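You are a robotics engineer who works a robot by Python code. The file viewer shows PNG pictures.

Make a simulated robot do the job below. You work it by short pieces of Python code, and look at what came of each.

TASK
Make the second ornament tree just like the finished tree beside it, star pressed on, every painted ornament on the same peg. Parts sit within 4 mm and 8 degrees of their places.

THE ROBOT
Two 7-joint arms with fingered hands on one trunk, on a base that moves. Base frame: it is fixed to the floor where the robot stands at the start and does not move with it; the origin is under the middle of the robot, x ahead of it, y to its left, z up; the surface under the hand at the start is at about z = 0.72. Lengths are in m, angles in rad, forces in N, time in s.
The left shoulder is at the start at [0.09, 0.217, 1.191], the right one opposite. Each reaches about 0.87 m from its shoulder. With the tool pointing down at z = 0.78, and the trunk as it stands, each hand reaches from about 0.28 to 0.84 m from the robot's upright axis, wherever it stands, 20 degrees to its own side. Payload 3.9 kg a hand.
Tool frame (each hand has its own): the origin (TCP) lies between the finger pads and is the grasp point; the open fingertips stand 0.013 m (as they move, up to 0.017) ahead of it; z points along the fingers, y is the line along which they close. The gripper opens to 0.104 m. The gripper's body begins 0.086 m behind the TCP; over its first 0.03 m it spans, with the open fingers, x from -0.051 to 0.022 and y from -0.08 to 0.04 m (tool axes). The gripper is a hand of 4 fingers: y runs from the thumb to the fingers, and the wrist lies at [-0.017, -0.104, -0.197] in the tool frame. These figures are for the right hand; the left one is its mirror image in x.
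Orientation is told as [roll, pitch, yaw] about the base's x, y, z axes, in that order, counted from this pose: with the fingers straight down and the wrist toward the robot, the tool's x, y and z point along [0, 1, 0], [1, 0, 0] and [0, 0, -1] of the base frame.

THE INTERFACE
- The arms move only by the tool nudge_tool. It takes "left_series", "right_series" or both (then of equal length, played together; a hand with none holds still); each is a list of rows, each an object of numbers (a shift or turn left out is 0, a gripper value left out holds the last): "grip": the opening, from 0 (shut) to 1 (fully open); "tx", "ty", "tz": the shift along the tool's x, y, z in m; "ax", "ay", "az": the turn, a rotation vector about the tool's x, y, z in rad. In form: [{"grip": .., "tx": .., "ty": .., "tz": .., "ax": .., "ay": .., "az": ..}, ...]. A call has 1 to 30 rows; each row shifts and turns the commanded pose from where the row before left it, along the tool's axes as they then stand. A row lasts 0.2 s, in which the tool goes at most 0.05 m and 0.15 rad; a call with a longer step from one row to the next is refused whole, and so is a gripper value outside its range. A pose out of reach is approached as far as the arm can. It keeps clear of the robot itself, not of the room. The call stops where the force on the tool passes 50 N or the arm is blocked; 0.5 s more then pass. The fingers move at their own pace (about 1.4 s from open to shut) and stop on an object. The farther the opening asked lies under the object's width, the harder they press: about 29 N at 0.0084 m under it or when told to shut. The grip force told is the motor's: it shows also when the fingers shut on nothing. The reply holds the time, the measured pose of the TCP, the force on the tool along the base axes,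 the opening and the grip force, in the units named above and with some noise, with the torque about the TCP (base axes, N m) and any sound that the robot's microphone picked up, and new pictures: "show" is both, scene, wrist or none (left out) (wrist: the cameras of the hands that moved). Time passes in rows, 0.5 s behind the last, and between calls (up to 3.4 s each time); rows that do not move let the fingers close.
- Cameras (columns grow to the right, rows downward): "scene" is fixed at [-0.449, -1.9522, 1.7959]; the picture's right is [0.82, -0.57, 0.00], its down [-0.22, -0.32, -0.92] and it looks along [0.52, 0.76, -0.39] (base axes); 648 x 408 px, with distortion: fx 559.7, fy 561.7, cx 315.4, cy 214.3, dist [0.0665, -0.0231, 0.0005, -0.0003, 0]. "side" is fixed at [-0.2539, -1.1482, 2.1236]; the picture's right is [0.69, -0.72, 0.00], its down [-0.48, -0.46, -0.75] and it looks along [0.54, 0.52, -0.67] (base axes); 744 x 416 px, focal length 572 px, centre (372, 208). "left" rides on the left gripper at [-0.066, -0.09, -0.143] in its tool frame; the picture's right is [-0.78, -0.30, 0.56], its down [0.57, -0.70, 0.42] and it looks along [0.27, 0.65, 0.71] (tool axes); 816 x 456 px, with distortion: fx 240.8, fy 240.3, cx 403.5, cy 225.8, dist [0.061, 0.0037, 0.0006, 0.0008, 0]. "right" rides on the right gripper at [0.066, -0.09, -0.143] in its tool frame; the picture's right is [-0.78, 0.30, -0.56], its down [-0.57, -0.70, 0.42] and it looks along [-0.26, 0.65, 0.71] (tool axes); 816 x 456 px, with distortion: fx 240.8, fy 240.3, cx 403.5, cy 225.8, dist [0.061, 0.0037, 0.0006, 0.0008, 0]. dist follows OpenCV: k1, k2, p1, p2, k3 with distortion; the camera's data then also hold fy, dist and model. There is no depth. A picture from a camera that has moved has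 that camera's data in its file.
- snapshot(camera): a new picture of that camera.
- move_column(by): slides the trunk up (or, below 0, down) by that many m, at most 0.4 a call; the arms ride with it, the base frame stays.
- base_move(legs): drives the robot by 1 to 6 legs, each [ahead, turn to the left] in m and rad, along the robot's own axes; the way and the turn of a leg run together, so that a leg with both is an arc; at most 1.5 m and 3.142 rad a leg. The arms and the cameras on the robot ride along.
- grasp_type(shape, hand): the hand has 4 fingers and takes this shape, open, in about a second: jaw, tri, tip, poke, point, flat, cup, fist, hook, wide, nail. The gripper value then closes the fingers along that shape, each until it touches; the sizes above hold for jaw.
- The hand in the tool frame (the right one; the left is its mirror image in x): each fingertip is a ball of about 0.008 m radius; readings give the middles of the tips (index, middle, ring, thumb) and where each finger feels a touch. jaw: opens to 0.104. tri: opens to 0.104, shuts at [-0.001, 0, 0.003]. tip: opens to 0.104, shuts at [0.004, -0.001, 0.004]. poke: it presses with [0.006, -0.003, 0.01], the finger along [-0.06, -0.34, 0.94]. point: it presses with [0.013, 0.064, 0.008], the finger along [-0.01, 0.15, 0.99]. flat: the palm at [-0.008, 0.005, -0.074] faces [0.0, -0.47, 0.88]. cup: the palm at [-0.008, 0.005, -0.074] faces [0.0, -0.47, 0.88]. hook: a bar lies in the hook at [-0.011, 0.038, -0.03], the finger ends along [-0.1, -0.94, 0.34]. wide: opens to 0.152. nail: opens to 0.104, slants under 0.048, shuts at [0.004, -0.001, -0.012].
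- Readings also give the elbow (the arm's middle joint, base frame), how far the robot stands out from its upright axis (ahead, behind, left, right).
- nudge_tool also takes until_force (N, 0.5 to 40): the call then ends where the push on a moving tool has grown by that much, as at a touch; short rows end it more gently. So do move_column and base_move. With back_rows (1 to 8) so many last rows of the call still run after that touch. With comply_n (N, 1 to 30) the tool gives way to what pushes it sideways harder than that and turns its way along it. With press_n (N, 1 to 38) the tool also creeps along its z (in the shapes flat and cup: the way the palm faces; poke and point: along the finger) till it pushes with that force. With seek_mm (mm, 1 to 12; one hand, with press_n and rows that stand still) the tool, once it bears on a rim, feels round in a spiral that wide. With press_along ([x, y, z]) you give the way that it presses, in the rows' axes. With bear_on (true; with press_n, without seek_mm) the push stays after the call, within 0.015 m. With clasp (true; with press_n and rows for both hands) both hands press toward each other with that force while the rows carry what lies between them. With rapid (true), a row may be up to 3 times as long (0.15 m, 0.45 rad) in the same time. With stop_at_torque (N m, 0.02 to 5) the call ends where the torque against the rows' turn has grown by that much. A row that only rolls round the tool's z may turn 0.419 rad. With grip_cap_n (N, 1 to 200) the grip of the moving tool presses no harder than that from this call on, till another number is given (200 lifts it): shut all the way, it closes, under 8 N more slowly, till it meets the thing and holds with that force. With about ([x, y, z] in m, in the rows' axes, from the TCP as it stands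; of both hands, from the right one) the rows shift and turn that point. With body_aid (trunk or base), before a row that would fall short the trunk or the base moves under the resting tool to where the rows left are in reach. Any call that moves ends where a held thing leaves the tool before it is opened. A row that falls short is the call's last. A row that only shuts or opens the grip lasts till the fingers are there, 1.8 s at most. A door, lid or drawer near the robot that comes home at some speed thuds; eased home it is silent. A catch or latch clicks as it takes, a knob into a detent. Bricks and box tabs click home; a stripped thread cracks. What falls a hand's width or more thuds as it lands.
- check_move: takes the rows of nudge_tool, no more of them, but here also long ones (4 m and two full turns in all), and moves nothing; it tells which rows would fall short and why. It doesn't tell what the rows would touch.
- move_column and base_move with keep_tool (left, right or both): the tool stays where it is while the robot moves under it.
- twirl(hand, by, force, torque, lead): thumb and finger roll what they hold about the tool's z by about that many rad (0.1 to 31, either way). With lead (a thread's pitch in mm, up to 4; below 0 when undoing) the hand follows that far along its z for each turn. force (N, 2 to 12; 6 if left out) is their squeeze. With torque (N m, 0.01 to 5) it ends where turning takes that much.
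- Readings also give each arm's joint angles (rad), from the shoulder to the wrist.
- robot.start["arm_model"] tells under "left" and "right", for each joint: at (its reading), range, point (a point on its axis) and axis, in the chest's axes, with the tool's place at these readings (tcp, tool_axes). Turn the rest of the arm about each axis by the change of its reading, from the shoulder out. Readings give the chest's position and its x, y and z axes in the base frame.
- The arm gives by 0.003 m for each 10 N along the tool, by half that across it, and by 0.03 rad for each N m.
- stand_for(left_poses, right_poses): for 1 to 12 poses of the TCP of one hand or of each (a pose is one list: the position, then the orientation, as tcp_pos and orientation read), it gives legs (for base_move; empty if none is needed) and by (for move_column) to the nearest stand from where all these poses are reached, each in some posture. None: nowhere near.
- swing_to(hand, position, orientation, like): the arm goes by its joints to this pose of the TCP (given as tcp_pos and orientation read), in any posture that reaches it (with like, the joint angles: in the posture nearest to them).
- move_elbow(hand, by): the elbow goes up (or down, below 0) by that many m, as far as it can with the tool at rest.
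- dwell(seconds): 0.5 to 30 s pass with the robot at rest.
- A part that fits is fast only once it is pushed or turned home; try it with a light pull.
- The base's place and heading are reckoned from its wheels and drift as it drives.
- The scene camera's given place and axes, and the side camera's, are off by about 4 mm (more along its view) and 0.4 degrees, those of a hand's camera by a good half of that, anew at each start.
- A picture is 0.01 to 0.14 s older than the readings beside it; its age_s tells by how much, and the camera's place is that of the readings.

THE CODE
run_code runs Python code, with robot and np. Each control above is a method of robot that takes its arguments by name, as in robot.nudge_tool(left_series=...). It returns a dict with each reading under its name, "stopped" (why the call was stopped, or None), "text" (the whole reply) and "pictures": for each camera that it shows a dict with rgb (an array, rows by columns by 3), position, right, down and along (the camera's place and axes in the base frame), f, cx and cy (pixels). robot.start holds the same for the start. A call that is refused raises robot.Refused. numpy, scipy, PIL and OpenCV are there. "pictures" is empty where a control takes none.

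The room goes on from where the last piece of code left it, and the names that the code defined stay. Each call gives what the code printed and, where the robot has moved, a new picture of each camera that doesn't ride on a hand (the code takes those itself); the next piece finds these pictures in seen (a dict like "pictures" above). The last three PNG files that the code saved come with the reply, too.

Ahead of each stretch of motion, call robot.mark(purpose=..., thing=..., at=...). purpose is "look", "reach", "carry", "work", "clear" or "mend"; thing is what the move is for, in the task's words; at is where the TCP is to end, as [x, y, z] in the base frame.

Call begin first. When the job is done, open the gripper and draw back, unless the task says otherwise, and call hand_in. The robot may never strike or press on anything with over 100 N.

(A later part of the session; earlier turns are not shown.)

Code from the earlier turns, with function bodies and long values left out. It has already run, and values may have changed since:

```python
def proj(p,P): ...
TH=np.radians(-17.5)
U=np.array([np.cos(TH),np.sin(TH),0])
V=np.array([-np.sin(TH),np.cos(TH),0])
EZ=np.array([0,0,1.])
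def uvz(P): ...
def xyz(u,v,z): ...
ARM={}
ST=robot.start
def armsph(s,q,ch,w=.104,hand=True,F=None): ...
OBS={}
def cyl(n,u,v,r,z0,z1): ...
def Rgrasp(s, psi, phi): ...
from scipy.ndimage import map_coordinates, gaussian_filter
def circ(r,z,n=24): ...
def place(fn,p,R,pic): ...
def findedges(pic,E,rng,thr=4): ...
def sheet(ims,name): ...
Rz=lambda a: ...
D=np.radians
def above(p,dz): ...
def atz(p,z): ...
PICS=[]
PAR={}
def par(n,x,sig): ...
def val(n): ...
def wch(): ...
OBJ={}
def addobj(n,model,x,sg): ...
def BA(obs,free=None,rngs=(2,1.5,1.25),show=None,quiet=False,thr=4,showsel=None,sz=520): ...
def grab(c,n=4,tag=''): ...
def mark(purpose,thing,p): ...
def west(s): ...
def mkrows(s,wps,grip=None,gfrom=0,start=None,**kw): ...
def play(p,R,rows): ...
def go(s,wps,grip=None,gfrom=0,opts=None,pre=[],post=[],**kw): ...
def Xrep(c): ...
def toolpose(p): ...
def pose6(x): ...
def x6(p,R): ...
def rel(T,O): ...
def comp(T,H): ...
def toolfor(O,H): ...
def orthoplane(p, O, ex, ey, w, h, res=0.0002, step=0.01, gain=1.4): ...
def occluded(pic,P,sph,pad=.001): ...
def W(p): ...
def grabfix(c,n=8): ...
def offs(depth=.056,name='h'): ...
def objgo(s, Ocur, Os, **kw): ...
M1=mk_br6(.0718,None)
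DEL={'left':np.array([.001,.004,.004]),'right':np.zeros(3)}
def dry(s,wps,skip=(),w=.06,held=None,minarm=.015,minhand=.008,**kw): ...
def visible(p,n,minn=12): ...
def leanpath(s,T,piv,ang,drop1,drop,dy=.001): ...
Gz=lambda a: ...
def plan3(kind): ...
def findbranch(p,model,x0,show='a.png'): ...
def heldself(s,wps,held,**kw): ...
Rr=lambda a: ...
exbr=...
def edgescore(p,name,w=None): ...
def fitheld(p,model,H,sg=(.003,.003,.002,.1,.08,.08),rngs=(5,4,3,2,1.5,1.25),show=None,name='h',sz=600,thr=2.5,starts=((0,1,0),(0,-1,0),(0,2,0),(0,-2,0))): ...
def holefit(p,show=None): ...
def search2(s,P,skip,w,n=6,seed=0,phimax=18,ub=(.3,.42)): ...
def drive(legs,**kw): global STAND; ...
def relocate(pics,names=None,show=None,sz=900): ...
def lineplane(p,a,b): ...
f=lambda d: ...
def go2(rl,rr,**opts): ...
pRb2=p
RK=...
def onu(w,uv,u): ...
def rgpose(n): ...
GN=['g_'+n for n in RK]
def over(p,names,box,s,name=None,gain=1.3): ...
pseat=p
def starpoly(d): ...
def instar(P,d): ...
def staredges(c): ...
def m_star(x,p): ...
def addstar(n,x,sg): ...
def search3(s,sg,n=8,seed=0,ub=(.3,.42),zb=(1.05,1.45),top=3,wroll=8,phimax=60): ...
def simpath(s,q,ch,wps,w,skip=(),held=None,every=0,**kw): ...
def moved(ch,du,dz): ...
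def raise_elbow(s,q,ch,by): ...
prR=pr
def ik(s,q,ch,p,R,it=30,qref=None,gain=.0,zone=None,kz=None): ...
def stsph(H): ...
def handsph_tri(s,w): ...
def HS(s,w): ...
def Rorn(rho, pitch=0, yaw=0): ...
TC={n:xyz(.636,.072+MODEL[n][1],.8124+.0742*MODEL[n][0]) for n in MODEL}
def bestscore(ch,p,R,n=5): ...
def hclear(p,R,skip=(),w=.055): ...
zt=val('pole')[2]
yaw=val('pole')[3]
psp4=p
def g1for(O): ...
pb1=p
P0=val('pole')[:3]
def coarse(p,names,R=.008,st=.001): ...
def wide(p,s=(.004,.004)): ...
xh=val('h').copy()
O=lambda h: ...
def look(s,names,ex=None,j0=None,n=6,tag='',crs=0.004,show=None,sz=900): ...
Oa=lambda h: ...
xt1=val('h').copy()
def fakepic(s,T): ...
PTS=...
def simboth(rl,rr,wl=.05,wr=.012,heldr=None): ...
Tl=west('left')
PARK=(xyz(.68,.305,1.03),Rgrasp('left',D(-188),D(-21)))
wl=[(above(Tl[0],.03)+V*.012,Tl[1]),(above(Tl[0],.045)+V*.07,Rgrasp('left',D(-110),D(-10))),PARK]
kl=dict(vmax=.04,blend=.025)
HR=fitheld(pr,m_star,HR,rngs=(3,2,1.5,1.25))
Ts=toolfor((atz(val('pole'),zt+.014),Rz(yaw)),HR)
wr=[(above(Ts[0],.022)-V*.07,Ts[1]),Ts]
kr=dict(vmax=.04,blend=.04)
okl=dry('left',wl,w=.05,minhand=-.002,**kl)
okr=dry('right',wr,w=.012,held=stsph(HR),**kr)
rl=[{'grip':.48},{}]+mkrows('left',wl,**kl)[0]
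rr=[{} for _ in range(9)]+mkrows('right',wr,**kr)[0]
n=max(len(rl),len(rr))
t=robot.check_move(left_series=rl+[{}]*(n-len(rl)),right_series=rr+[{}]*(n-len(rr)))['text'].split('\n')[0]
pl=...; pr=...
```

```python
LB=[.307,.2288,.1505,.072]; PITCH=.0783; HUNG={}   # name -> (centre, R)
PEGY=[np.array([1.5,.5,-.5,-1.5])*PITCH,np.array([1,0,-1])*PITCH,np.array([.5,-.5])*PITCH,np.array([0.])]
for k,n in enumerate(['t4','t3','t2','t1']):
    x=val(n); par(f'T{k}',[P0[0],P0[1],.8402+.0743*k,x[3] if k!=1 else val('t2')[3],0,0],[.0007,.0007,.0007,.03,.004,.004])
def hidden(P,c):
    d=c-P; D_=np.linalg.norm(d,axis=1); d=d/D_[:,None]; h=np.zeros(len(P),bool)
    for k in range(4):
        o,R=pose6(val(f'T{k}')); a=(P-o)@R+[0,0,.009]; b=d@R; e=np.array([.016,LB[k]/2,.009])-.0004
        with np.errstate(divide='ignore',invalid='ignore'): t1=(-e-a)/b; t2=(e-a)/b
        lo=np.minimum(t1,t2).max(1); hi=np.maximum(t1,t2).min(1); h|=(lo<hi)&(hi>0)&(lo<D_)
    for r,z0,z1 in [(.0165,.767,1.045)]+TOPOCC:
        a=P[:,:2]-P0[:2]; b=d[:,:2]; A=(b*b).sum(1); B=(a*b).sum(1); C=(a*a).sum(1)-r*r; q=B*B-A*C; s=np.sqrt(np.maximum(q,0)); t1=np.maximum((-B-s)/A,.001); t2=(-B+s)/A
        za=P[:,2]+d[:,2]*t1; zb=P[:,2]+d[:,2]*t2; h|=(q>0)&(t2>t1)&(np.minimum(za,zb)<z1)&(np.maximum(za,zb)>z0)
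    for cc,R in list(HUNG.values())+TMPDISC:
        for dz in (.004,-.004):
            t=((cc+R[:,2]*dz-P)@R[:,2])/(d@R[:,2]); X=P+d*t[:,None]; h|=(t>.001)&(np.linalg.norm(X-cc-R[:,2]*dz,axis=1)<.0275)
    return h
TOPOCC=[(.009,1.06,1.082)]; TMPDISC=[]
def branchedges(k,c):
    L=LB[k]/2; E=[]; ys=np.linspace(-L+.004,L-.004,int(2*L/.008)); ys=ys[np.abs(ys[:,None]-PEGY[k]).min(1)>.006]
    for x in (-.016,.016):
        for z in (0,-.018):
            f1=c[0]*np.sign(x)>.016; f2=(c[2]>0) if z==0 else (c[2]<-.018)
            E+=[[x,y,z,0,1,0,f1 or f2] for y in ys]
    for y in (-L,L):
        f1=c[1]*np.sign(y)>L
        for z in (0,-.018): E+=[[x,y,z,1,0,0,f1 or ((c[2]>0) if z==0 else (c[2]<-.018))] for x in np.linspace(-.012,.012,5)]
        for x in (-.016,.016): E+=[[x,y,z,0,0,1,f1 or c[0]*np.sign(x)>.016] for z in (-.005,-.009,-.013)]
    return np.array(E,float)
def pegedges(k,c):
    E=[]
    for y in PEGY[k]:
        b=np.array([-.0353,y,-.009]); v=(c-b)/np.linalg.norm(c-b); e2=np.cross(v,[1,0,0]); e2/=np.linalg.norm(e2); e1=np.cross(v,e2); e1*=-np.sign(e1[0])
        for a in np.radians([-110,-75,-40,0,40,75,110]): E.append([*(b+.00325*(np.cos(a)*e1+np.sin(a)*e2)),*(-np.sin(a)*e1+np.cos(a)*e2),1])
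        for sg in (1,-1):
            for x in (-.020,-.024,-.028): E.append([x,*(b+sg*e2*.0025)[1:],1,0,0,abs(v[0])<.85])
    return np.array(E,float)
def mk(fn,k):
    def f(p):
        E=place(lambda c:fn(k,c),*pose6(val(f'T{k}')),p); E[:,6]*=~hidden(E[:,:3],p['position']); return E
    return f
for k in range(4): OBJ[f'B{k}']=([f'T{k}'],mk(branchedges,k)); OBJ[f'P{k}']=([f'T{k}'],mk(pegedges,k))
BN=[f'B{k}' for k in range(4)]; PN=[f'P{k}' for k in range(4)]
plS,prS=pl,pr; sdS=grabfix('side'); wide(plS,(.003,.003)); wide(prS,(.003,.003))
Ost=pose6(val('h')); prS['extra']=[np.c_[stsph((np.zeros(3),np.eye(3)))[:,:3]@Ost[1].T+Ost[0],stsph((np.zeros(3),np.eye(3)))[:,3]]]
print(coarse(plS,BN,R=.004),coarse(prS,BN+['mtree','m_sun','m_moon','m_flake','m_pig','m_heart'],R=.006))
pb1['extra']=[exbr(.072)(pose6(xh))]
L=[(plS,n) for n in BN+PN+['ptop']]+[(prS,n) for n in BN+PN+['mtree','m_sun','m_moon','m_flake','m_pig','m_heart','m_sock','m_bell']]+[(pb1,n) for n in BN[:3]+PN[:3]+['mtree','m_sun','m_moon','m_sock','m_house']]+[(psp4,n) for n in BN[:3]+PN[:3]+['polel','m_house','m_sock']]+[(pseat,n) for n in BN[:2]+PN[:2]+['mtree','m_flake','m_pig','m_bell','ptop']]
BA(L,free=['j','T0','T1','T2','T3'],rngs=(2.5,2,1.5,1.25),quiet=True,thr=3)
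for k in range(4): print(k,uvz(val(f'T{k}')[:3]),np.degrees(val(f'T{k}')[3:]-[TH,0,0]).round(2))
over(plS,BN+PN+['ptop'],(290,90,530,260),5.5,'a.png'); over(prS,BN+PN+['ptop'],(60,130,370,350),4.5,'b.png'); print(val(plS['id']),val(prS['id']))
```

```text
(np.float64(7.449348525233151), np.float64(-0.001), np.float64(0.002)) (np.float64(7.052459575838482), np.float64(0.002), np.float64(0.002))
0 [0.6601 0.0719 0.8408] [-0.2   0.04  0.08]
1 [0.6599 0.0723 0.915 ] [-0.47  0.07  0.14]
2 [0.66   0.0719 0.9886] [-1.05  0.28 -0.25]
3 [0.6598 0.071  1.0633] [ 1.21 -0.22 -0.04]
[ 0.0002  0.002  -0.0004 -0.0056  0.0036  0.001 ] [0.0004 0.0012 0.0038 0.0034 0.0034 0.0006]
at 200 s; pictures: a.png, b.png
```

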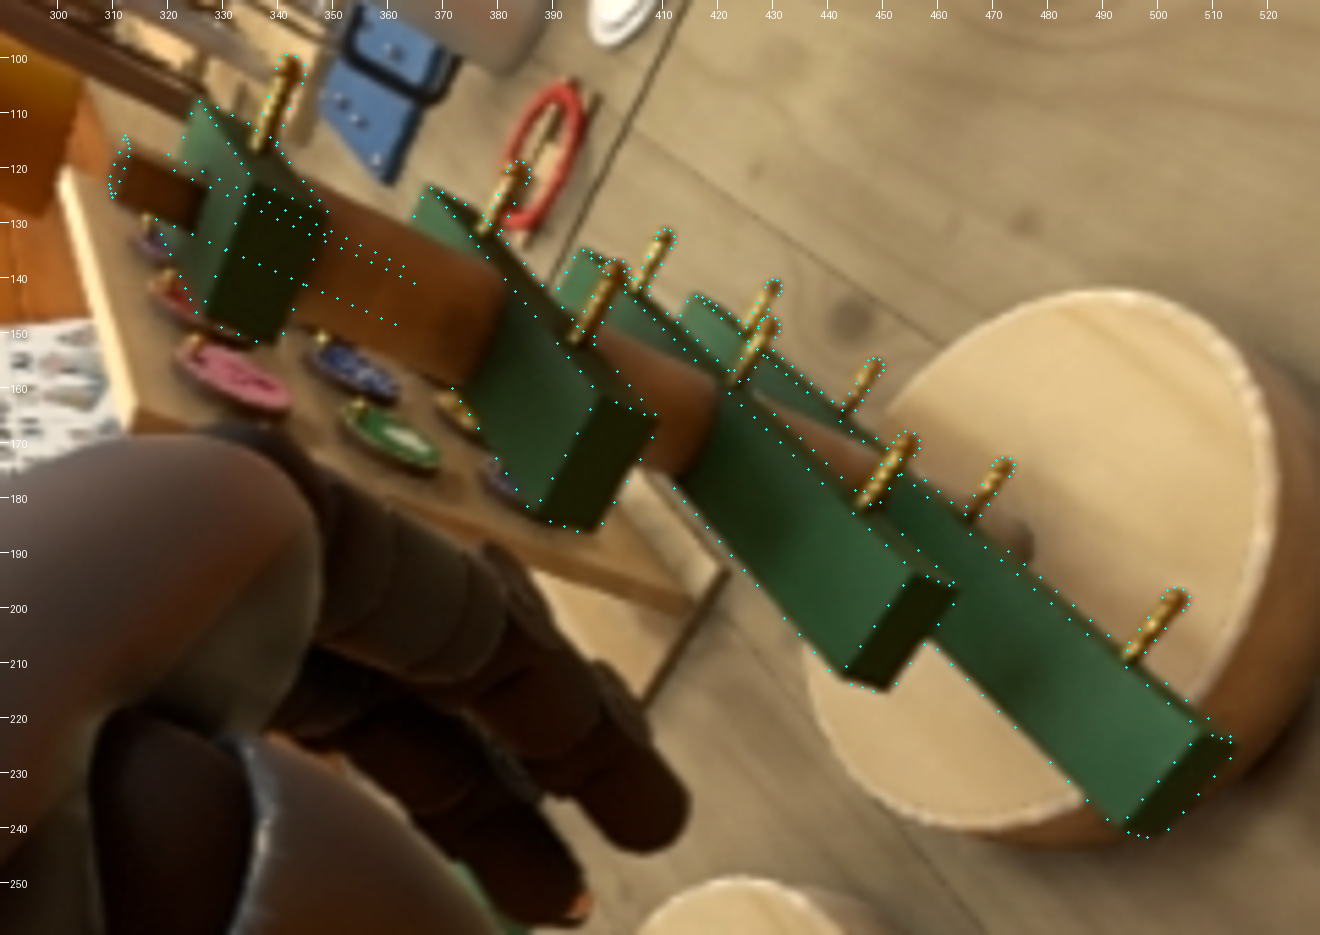

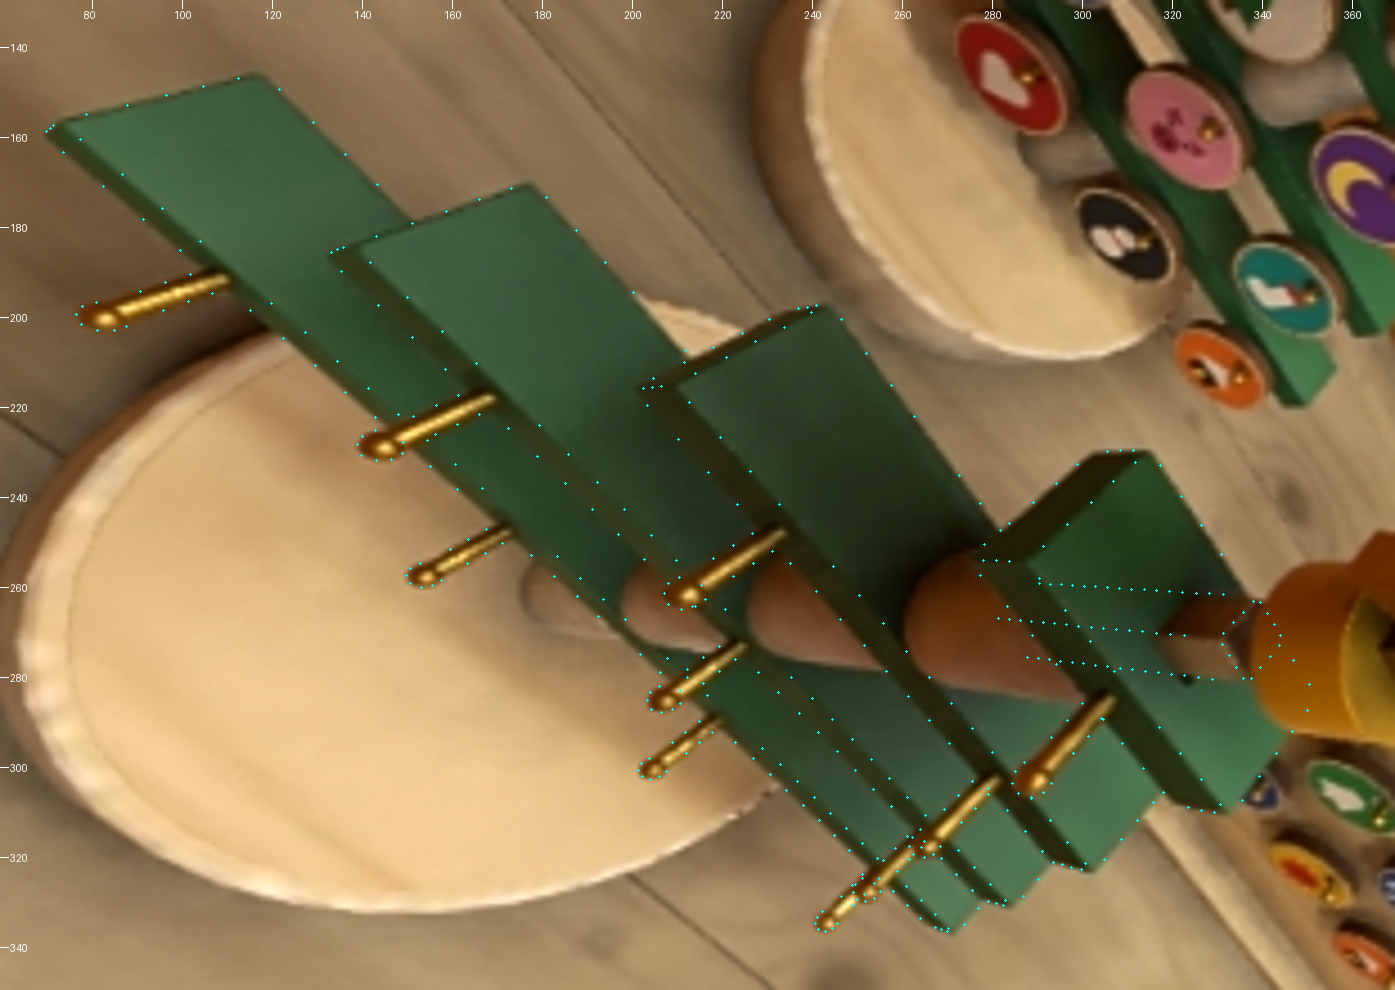

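```python
_ptop=OBJ['ptop'][1]
def _stub(p): E=_ptop(p); E[:,6]*=E[:,2]>1.066; return E
OBJ['stub']=(['pole'],_stub)
def handocc(s,T=None,shrink=1.):
    T=T or west(s); H=HS(s,float(ST[s+'_width']))[:-1]; return np.c_[(H[:,:3]+DEL[s])@T[1].T+T[0],H[:,3]*shrink]
def fitstar(pl,pr,sd,H,show='a.png'):
    pr['extra']=[]; addstar('h',x6(*comp(toolpose(pr),H)),[.002,.002,.002,.08,.06,.06])
    BA([(pr,'h')],free=['h'],rngs=(3,2,1.5),quiet=True,thr=2.5); offs(0)
    BA([(pr,'h'),(pl,'h')],free=['h'],rngs=(3,2,1.5,1.25),quiet=True,thr=2.5); offs(0)
    if sd is not None:
        PAR[sd['id']]['s'][:]=[1e-6]*3+[.001,.001,1e-6]; sd['occ']=handocc('right',toolpose(pr)); BA([(sd,n) for n in BN[1:]+['stub']],free=['j'],rngs=(1.5,1.25),quiet=True)
        BA([(pr,'h'),(pl,'h'),(sd,'h')],free=['h'],rngs=(1.5,1.25),quiet=True,thr=2.5); offs(0)
    ims=[over(pl,['h','stub','B3'],(170,40,360,160),4.5),over(pr,['h','stub'],(305,220,440,320),5)]+([over(sd,['h','stub','B3'],(315,130,350,185),9)] if sd is not None else [])
    sheet(ims,show); return rel(toolpose(pr),pose6(val('h')))
HR=fitstar(plS,prS,sdS,HR); print(HR)
```

```text
hole mouth - pole top, uvz mm [ 1.8 -2.2 13.9] yaw diff 1.7 tilt [0.3 0.5]
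 hole mouth - pole top, uvz mm [ 2.6 -3.3 12.3] yaw diff 0.7 tilt [0.8 0.7]
 hole mouth - pole top, uvz mm [ 2.6 -3.2 12.3] yaw diff 0.6 tilt [0.8 0.7]
(array([0.0215, 0.0026, 0.0461]), array([[-0.1783,  0.8462, -0.5021],
       [ 0.9832,  0.1729, -0.0579],
       [ 0.0378, -0.504 , -0.8629]]))
at 200 s; pictures: a.png
```

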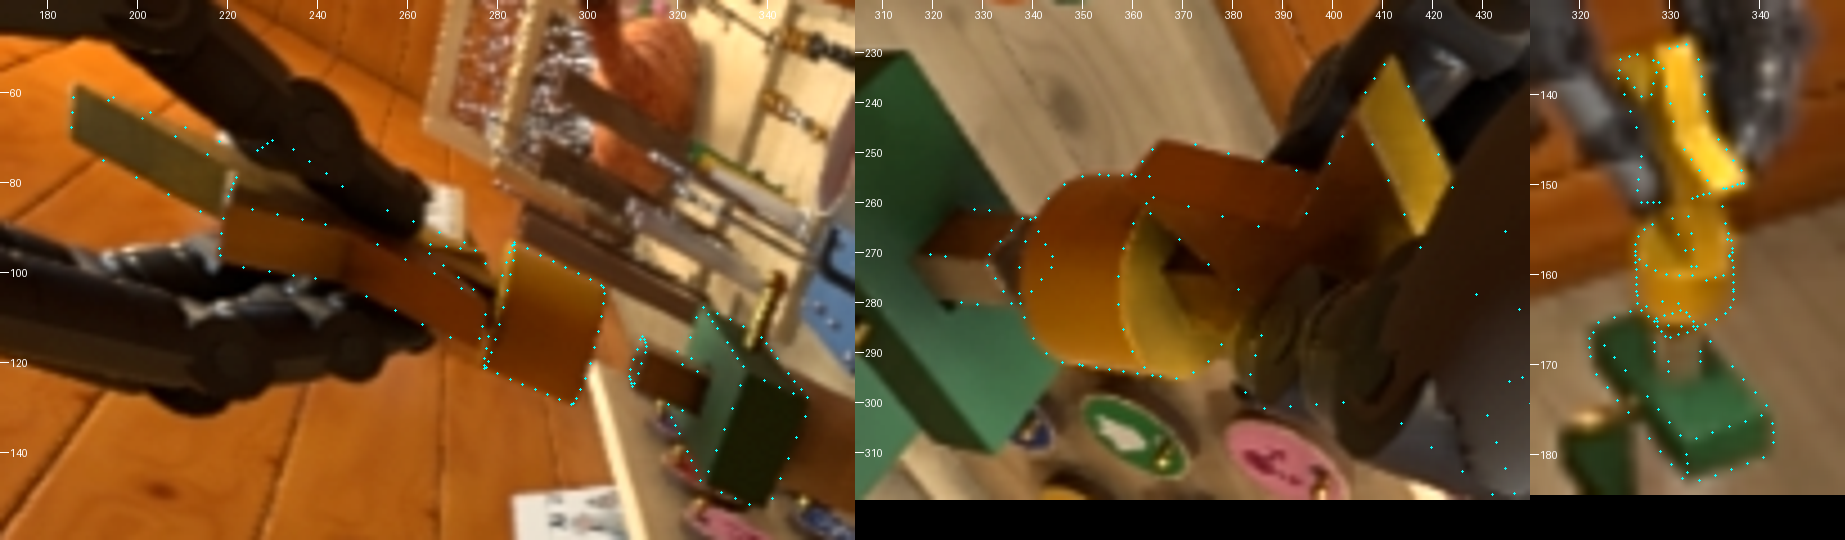

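```python
Os=lambda h:(atz(val('pole'),zt+h),Rz(yaw+D(.3)))
mark('carry','star',toolfor(Os(-.017),HR)[0])
r=objgo('right',pose6(val('h')),[Os(.006),Os(.002),Os(-.019)],vmax=.004,wmax=.03,blend=.002,opts=dict(until_force=4))
jl=val(plS['id']).copy(); jr=val(prS['id']).copy()
def stex(T): O=comp(T,HR); h=stsph((np.zeros(3),np.eye(3))); return np.c_[h[:,:3]@O[1].T+O[0],h[:,3]]
MR=['mtree','m_sun','m_moon','m_flake','m_pig','m_heart','m_sock','m_bell']
def bothlook():
    pr=look('right',BN+PN+MR,stex,jr,crs=.002); pl=look('left',BN+PN,None,jl,crs=.002); return pl,pr
pl,pr=bothlook(); HR=fitstar(pl,pr,None,HR)
```

```text
vs plan mm [0.  0.1 1.6] deg [0.1 0.3 0.2]
right uvz [0.6572 0.0796 1.1155] F [1.3, -1.8, 2.5] T [-0.07, 0.04, -0.02] w 0.0035 ff 24.8 q [ 2.13  0.33 -1.7   1.39  1.47 -1.48  1.07] elb [ 0.38 -0.16  1.34] chz 1.1719
  t 202.7 stopped: None right_touch: [[0.008, 0.0055, 0.0041], [-0.0104, 0.0015, 0.0023], [-0.0294, -0.0013, 0.0005], [-0.0011, -0.0077, 0.0032]] right joints allow a turn about the tool's z of: [0.524, -1.396] heard: snap
 located by ['B0', 'B1', 'B2', 'B3', 'P0', 'P1', 'P2', 'P3', 'mtree', 'm_sun', 'm_moon', 'm_flake', 'm_pig', 'm_heart', 'm_sock', 'm_bell'] j [0.6 0.3 3.9 2.8 3.4 1.2] score 0.62
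 located by ['B0', 'B1', 'B2', 'B3', 'P0', 'P1', 'P2', 'P3'] j [ 0.3  2.5 -0.3 -7.3  4.7  1.3] score 0.56
 hole mouth - pole top, uvz mm [ -1.    1.1 -15.4] yaw diff 1.6 tilt [-0.5  0.1]
 hole mouth - pole top, uvz mm [ -0.3   0.1 -16.9] yaw diff 0.9 tilt [-0.   0.4]
at 203 s; pictures: scene, side, a.png
```

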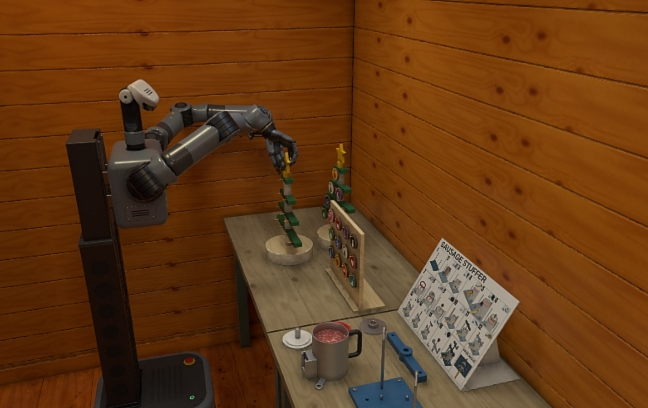

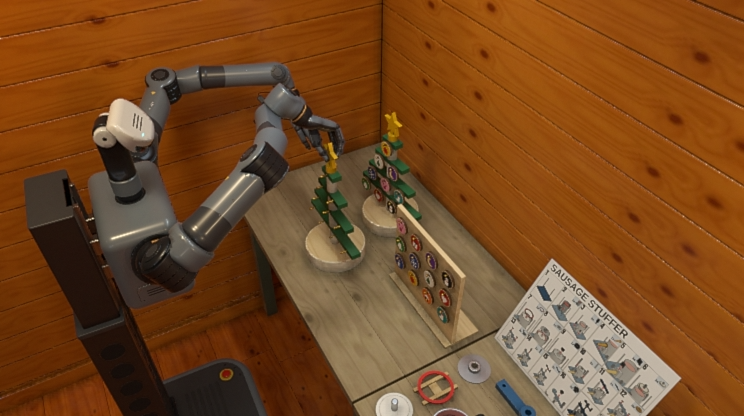

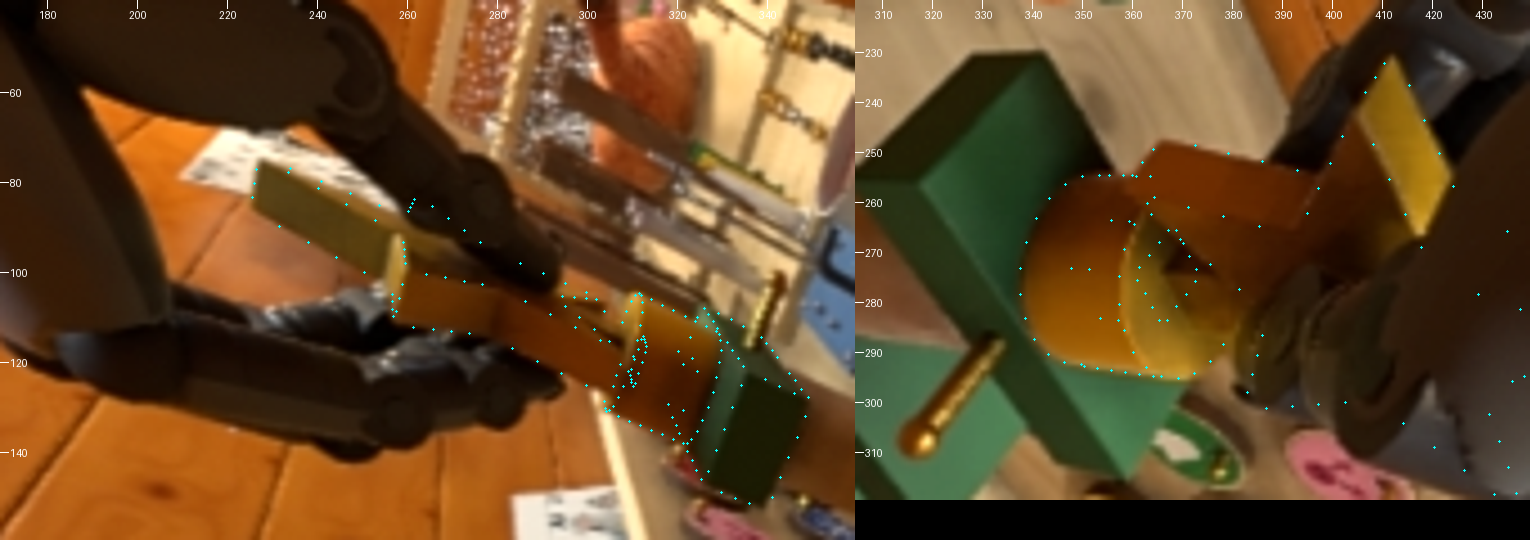

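```python
T0=west('right'); mark('work','star',above(T0[0],-.003))
r=go('right',[(above(T0[0],-.003)+np.array([.0002,-.0003,0]),T0[1])],n=3,ease=False,post=[{},{}],opts=dict(until_force=9))
T1=west('right'); 
r=go('right',[(atz(T1[0],T0[0][2]+.0018),T1[1])],n=4,ease=False,post=[{},{}],opts=dict(until_force=15))
pl,pr=bothlook(); HR=fitstar(pl,pr,None,HR)
```

```text
vs plan mm [-0.2  0.3  3.7] deg [ 0.1 -0.1  0. ]
right uvz [0.6572 0.0796 1.1152] F [1.1, -0.3, 7.6] T [-0.06, 0.08, 0.02] w 0.0035 ff 25.2 q [ 2.13  0.33 -1.7   1.39  1.46 -1.48  1.08] elb [ 0.39 -0.16  1.34] chz 1.1724
  t 203.9 stopped: None left_mean force: [0.32, 0.12, -0.53] right_mean force: [0.0, -1.03, 7.53] right_touch: [[0.0078, 0.0053, 0.0046], [-0.0097, 0.002, 0.0031], [-0.0296, -0.0011, 0.0], [-0.0004, -0.0082, 0.0035]] right joints allow a turn about the tool's z of: [0.524, -1.396]
  vs plan mm [ 0.1 -0.  -0.5] deg [-0.   0.1  0.1]
right uvz [0.6574 0.0794 1.1158] F [0.8, -0.9, 3.6] T [-0.02, 0.06, 0.01] w 0.0035 ff 25.5 q [ 2.13  0.34 -1.7   1.39  1.46 -1.48  1.07] elb [ 0.39 -0.16  1.34] chz 1.171
  t 205.3 stopped: None left_mean force: [-0.06, 0.12, -0.16] right_mean force: [0.28, -1.02, 3.19] right_touch: [[0.0081, 0.0043, 0.0044], [-0.0102, 0.0011, 0.0025], [-0.0292, -0.0014, -0.0002], [-0.0004, -0.0085, 0.0031]] right joints allow a turn about the tool's z of: [0.524, -1.571]
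 located by ['B0', 'B1', 'B2', 'B3', 'P0', 'P1', 'P2', 'P3', 'mtree', 'm_sun', 'm_moon', 'm_flake', 'm_pig', 'm_heart', 'm_sock', 'm_bell'] j [0.6 0.5 3.9 2.3 3.3 0.8] score 0.63
 located by ['B0', 'B1', 'B2', 'B3', 'P0', 'P1', 'P2', 'P3'] j [ 0.5  2.1 -0.7 -6.8  5.5  0.9] score 0.54
 hole mouth - pole top, uvz mm [ -1.1   1.1 -15. ] yaw diff 2.0 tilt [-0.5  0.1]
 hole mouth - pole top, uvz mm [ -0.3   0.  -16.5] yaw diff 1.0 tilt [-0.1  0.4]
at 205 s; pictures: scene, side, a.png
```

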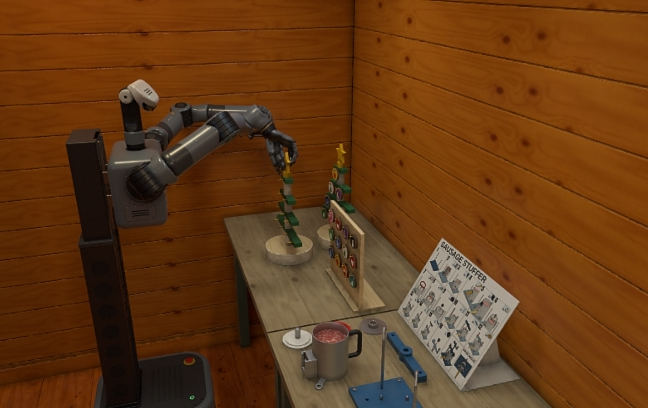

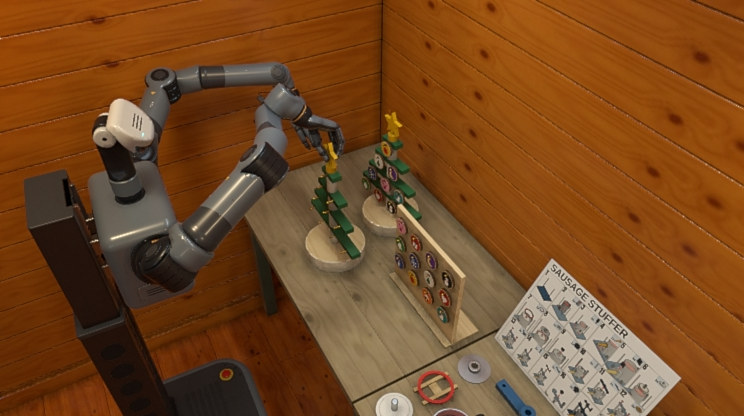

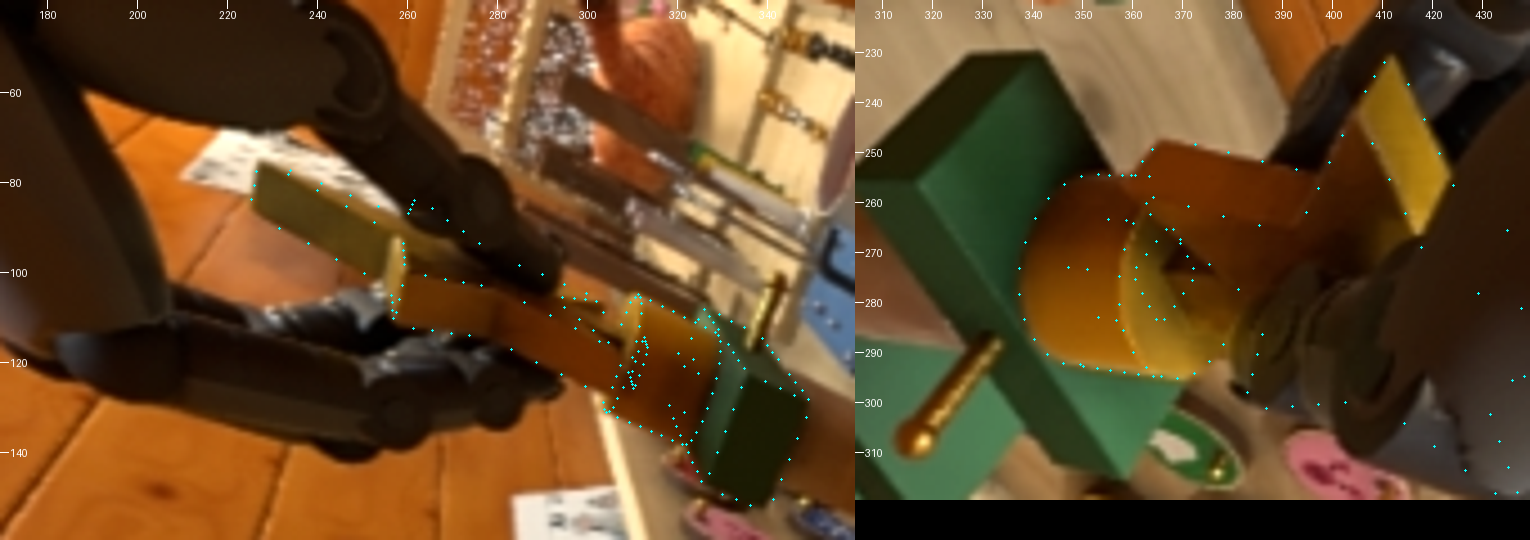

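```python
T1=west('right'); r=go('right',[(above(T1[0],.0027),T1[1])],n=3,ease=False,post=[{},{},{}])
pl,pr=bothlook(); HR=fitstar(pl,pr,None,HR)
```

```text
vs plan mm [-0.2  0.4 -3.1] deg [-0.   0.3  0. ]
right uvz [0.6572 0.0798 1.1157] F [1.4, -1.4, -3.5] T [0.02, 0.0, 0.04] w 0.0035 ff 25.4 q [ 2.13  0.34 -1.7   1.39  1.46 -1.48  1.07] elb [ 0.38 -0.16  1.34] chz 1.1722
  t 206.6 stopped: None left_mean force: [0.16, -0.09, -0.02] right_mean force: [1.21, -1.52, -2.27] right_touch: [[0.0084, 0.0051, 0.0034], [-0.0101, 0.0018, 0.0027], [-0.0289, -0.0008, -0.0002], [-0.0007, -0.0076, 0.0032]] right joints allow a turn about the tool's z of: [0.524, -1.396]
 located by ['B0', 'B1', 'B2', 'B3', 'P0', 'P1', 'P2', 'P3', 'mtree', 'm_sun', 'm_moon', 'm_flake', 'm_pig', 'm_heart', 'm_sock', 'm_bell'] j [1.3 1.2 3.6 3.2 3.7 1.3] score 0.61
 located by ['B0', 'B1', 'B2', 'B3', 'P0', 'P1', 'P2', 'P3'] j [ 1.8  3.  -0.1 -5.7  1.9  1.6] score 0.57
 hole mouth - pole top, uvz mm [ -1.1   1.2 -13.9] yaw diff 2.5 tilt [-0.6 -0.1]
 hole mouth - pole top, uvz mm [  0.2  -0.5 -16.5] yaw diff 1.0 tilt [0.  0.4]
at 207 s; pictures: scene, side, a.png
```

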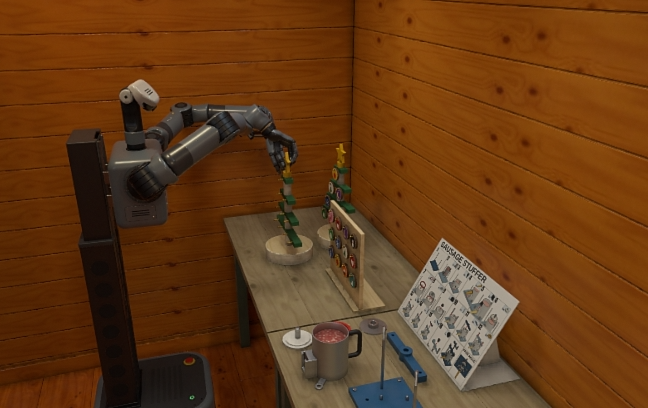

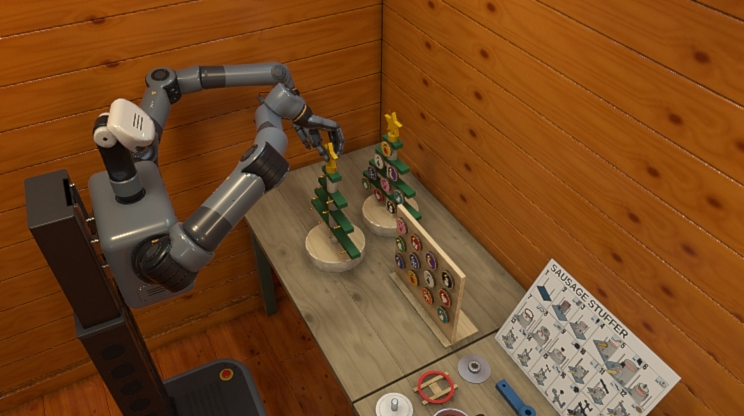

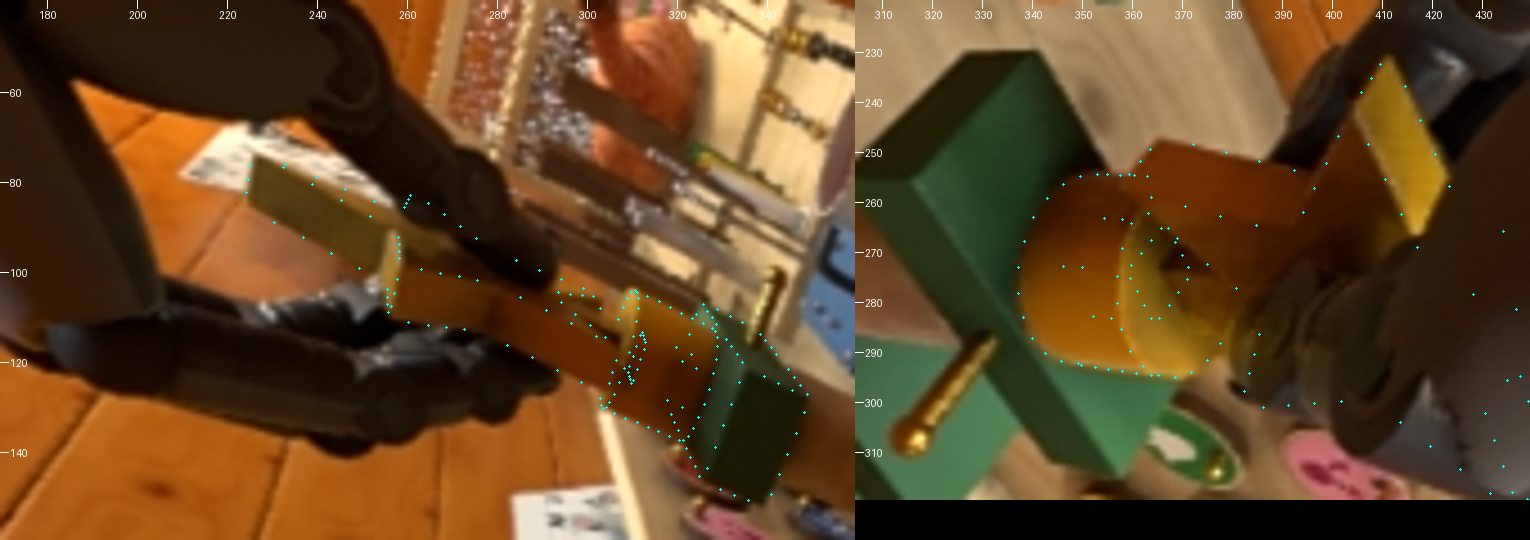

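```python
xstar=val('h').copy(); addstar('nstar',xstar,[.001,.001,.001,.03,.01,.01])
w=W(pRb2); ims=[]
for n in ['flake','tree','heart','sun','snowman']:
    c,R=rgpose(n); ims.append(orthoplane(w,c,R[:,0],EZ,.066,.066,res=.0002,gain=1.3))
sheet(ims,'a.png')
wide(prR); print(coarse(prR,['rack','star'],R=.008)); BA([(prR,'rack'),(prR,'star')],free=['j'],rngs=(2.5,2,1.5,1.25),quiet=True); print(val(prR['id']))
over(prR,['rack','star']+GN,(0,20,420,250),3.6,'b.png')
```

```text
(np.float64(7.013427997254967), np.float64(0.002999999999999999), np.float64(0.002999999999999999))
[ 0.0029  0.0016  0.0033 -0.0056  0.0028  0.0053]
at 207 s; pictures: a.png, b.png
```

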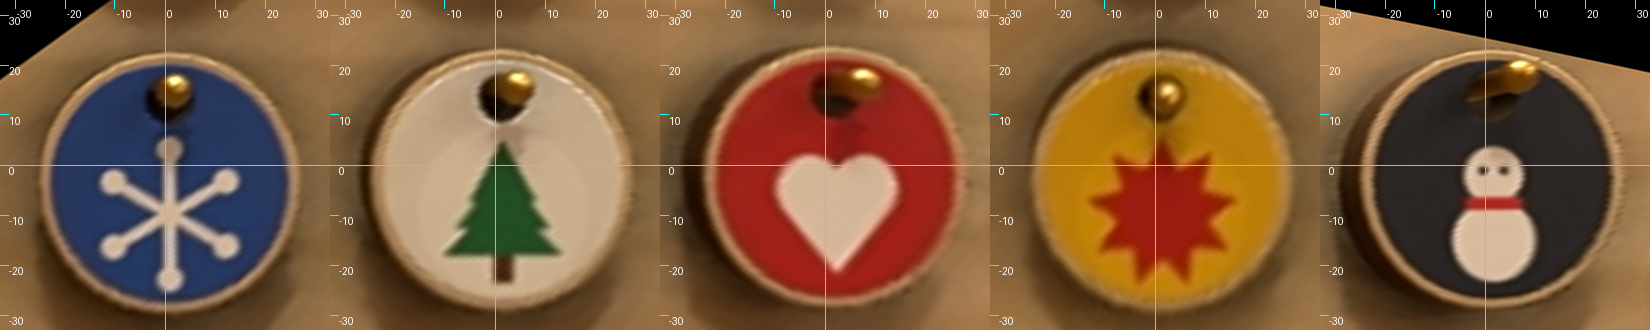

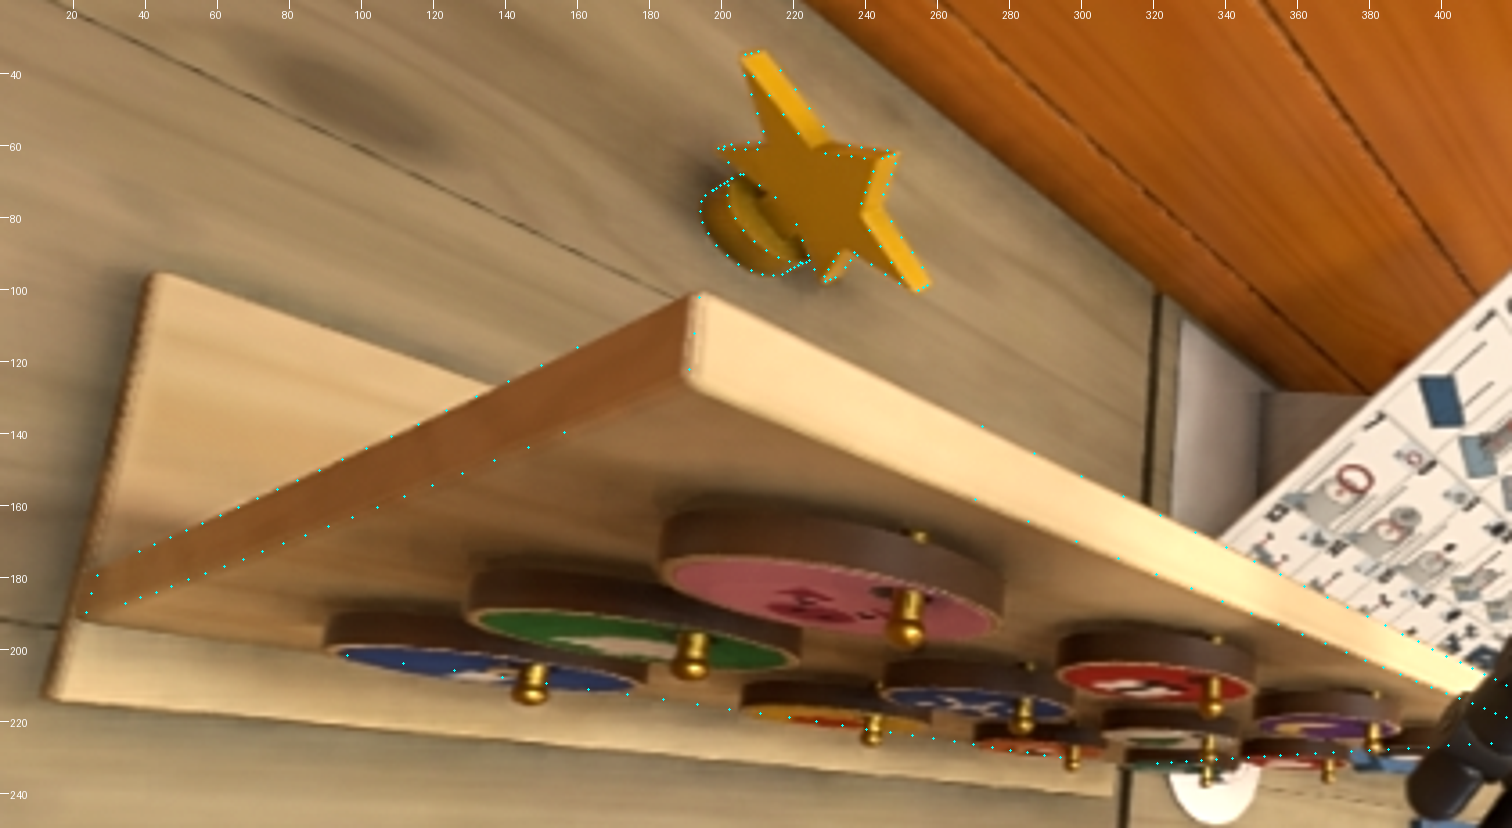

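```python
_findedges0=findedges
def findedges(pic,E,rng,thr=4):
    q,n,ok,wt=_findedges0(pic,E[:,:7],rng,thr)
    if E.shape[1]<10: return q,n,ok,wt
    m=np.abs(E[:,7:10]).sum(1)>0
    if not m.any(): return q,n,ok,wt
    if '_l' not in pic: pic['_l']=[np.log(a+12) for a in pic['_g']]
    F=E[m]; uv=proj(pic,F[:,:3]); nn=n[m]; t=np.c_[nn[:,1],-nn[:,0]]; s=np.arange(-rng-.5,rng+.51,.25); G=0; G2=0
    dirn=F[:,7:10]/np.linalg.norm(F[:,7:10],axis=1)[:,None]
    for c in range(3):
        pr=0
        for dt in (-.7,0,.7):
            Q=uv[:,None]+nn[:,None]*s[None,:,None]+t[:,None]*dt; pr=pr+map_coordinates(pic['_g'][c],[Q[...,1],Q[...,0]],order=1,mode='nearest')/3
        G=G+(pr[:,4:]-pr[:,:-4])*dirn[:,c:c+1]
    s=s[2:-2]; Wt=G*np.exp(-.5*(s/(rng*.9))**2); pk=(G[:,1:-1]>=G[:,2:])&(G[:,1:-1]>=G[:,:-2])&(G[:,1:-1]>0); k=np.argmax(Wt[:,1:-1]*pk,1)+1; i=np.arange(len(k))
    a,b,c=G[i,k-1],G[i,k],G[i,k+1]; off=s[k]+.25*np.clip(.5*(a-c)/np.minimum(a-2*b+c,-1e-9),-1,1); H,Wd=pic['rgb'].shape[:2]
    q[m]=uv+nn*off[:,None]; ok[m]=pk.any(1)&(b>thr)&(uv[:,0]>2)&(uv[:,0]<Wd-3)&(uv[:,1]>2)&(uv[:,1]<H-3)&(((F[:,:3]-pic['position'])@pic['along'])>.02); wt[m]=np.minimum(np.maximum(b,0)/20,1)**.5
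    return q,n,ok,wt
def samp(w,P): uv=proj(w,P); return np.median(np.c_[[map_coordinates(w['rgb'][...,c].astype(float),[uv[:,1],uv[:,0]],order=1) for c in range(3)]].T,0)
w=W(PICS[42]); PAINT={}
for n in RK: c,R=rgpose(n); PAINT[n]=samp(w,circ(.020,0,24)[:,:3]@R.T+c)
w=W(pRb2); c,R=rgpose('flake'); RIM=samp(w,circ(.025,0,24)[:,:3]@R.T+c+R[:,0]*.001-EZ*.0027); pf=samp(w,circ(.021,0,24)[:,:3]@R.T+c+R[:,0]*.001-EZ*.0027); print(RIM,pf,PAINT)
par('dd',[.0239,.026,.008,.016,.005],[.0003,.0003,.001,.0004,.0004])
def cdir(n):
    d=RIM*.97-PAINT[n]
    if n in('tree','sun','pig','house'): g=(RIM+PAINT[n]); g=g/np.linalg.norm(g); d=d-g*(d@g)
    return d
def discedges(n,c,R,p,hole=False,back=True):
    d=val('dd'); cl=R.T@(p['position']-c); front=cl[2]>.06*np.linalg.norm(cl); z3=np.zeros(3); out=[]
    def add(C,vis,col): out.append(np.c_[C[:,:3]@R.T+c,C[:,3:6]@R.T,vis,np.tile(col,(len(C),1))])
    A=circ(d[0],0,40); add(A,np.full(40,front and n!='tree'),cdir(n))
    A=circ(d[1],0,40); side=((cl-A[:,:3])[:,:2]*A[:,:2]).sum(1)/d[1]/np.linalg.norm(cl)
    add(A[::1],(side>.12)&front,-RIM); add(A,(side<-.05)&front,z3)
    add(circ(d[1],-d[2],40),(side>.2)&back,z3)
    A=circ(d[4],0,16); A[:,1]+=d[3]; add(A,np.full(16,front and hole),z3)
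    return np.vstack(out)
par('rg',[*(xyz(.7687,-.273,.8995)),val('rack')[3],.0778,.0752],[.003,.003,.003,.01,.001,.001])
for n in RK: OBJ['g_'+n]=(['rg','dd'],lambda p,n=n:discedges(n,*rgpose(n),p,back=False))
wide(pRb2); BA([(pRb2,n) for n in GN if visible(pRb2,n)],free=['j'],rngs=(2.5,2,1.5),quiet=True); print(val(pRb2['id']))
over(pRb2,GN+['rack'],(330,0,816,220),3,'a.png'); over(prR,GN,(80,140,400,250),4.5,'b.png')
```

```text
[119.133   94.4261  71.709 ] [30.8189 43.0062 72.137 ] {'pig': array([147.6463,  83.0047,  79.5271]), 'gift': array([118.3075,  34.3449,  18.542 ]), 'moon': array([70.6108, 38.8454, 60.933 ]), 'snowman': array([38.2631, 26.7943, 17.6568]), 'bell': array([49.6867, 71.8288, 29.7354]), 'flake': array([42.6188, 45.3705, 64.1775]), 'tree': array([149.0713, 126.0269,  99.4139]), 'heart': array([105.5303,  31.9051,  16.6052]), 'candle': array([34.5769, 39.4686, 62.0638]), 'sun': array([138.6865,  93.2667,  19.6417]), 'house': array([134.7557,  59.5803,  17.4536]), 'sock': array([45.7423, 64.3251, 48.9615])}
[ 0.0017  0.0045 -0.0009 -0.0002  0.0032  0.0027]
at 207 s; pictures: a.png, b.png
```

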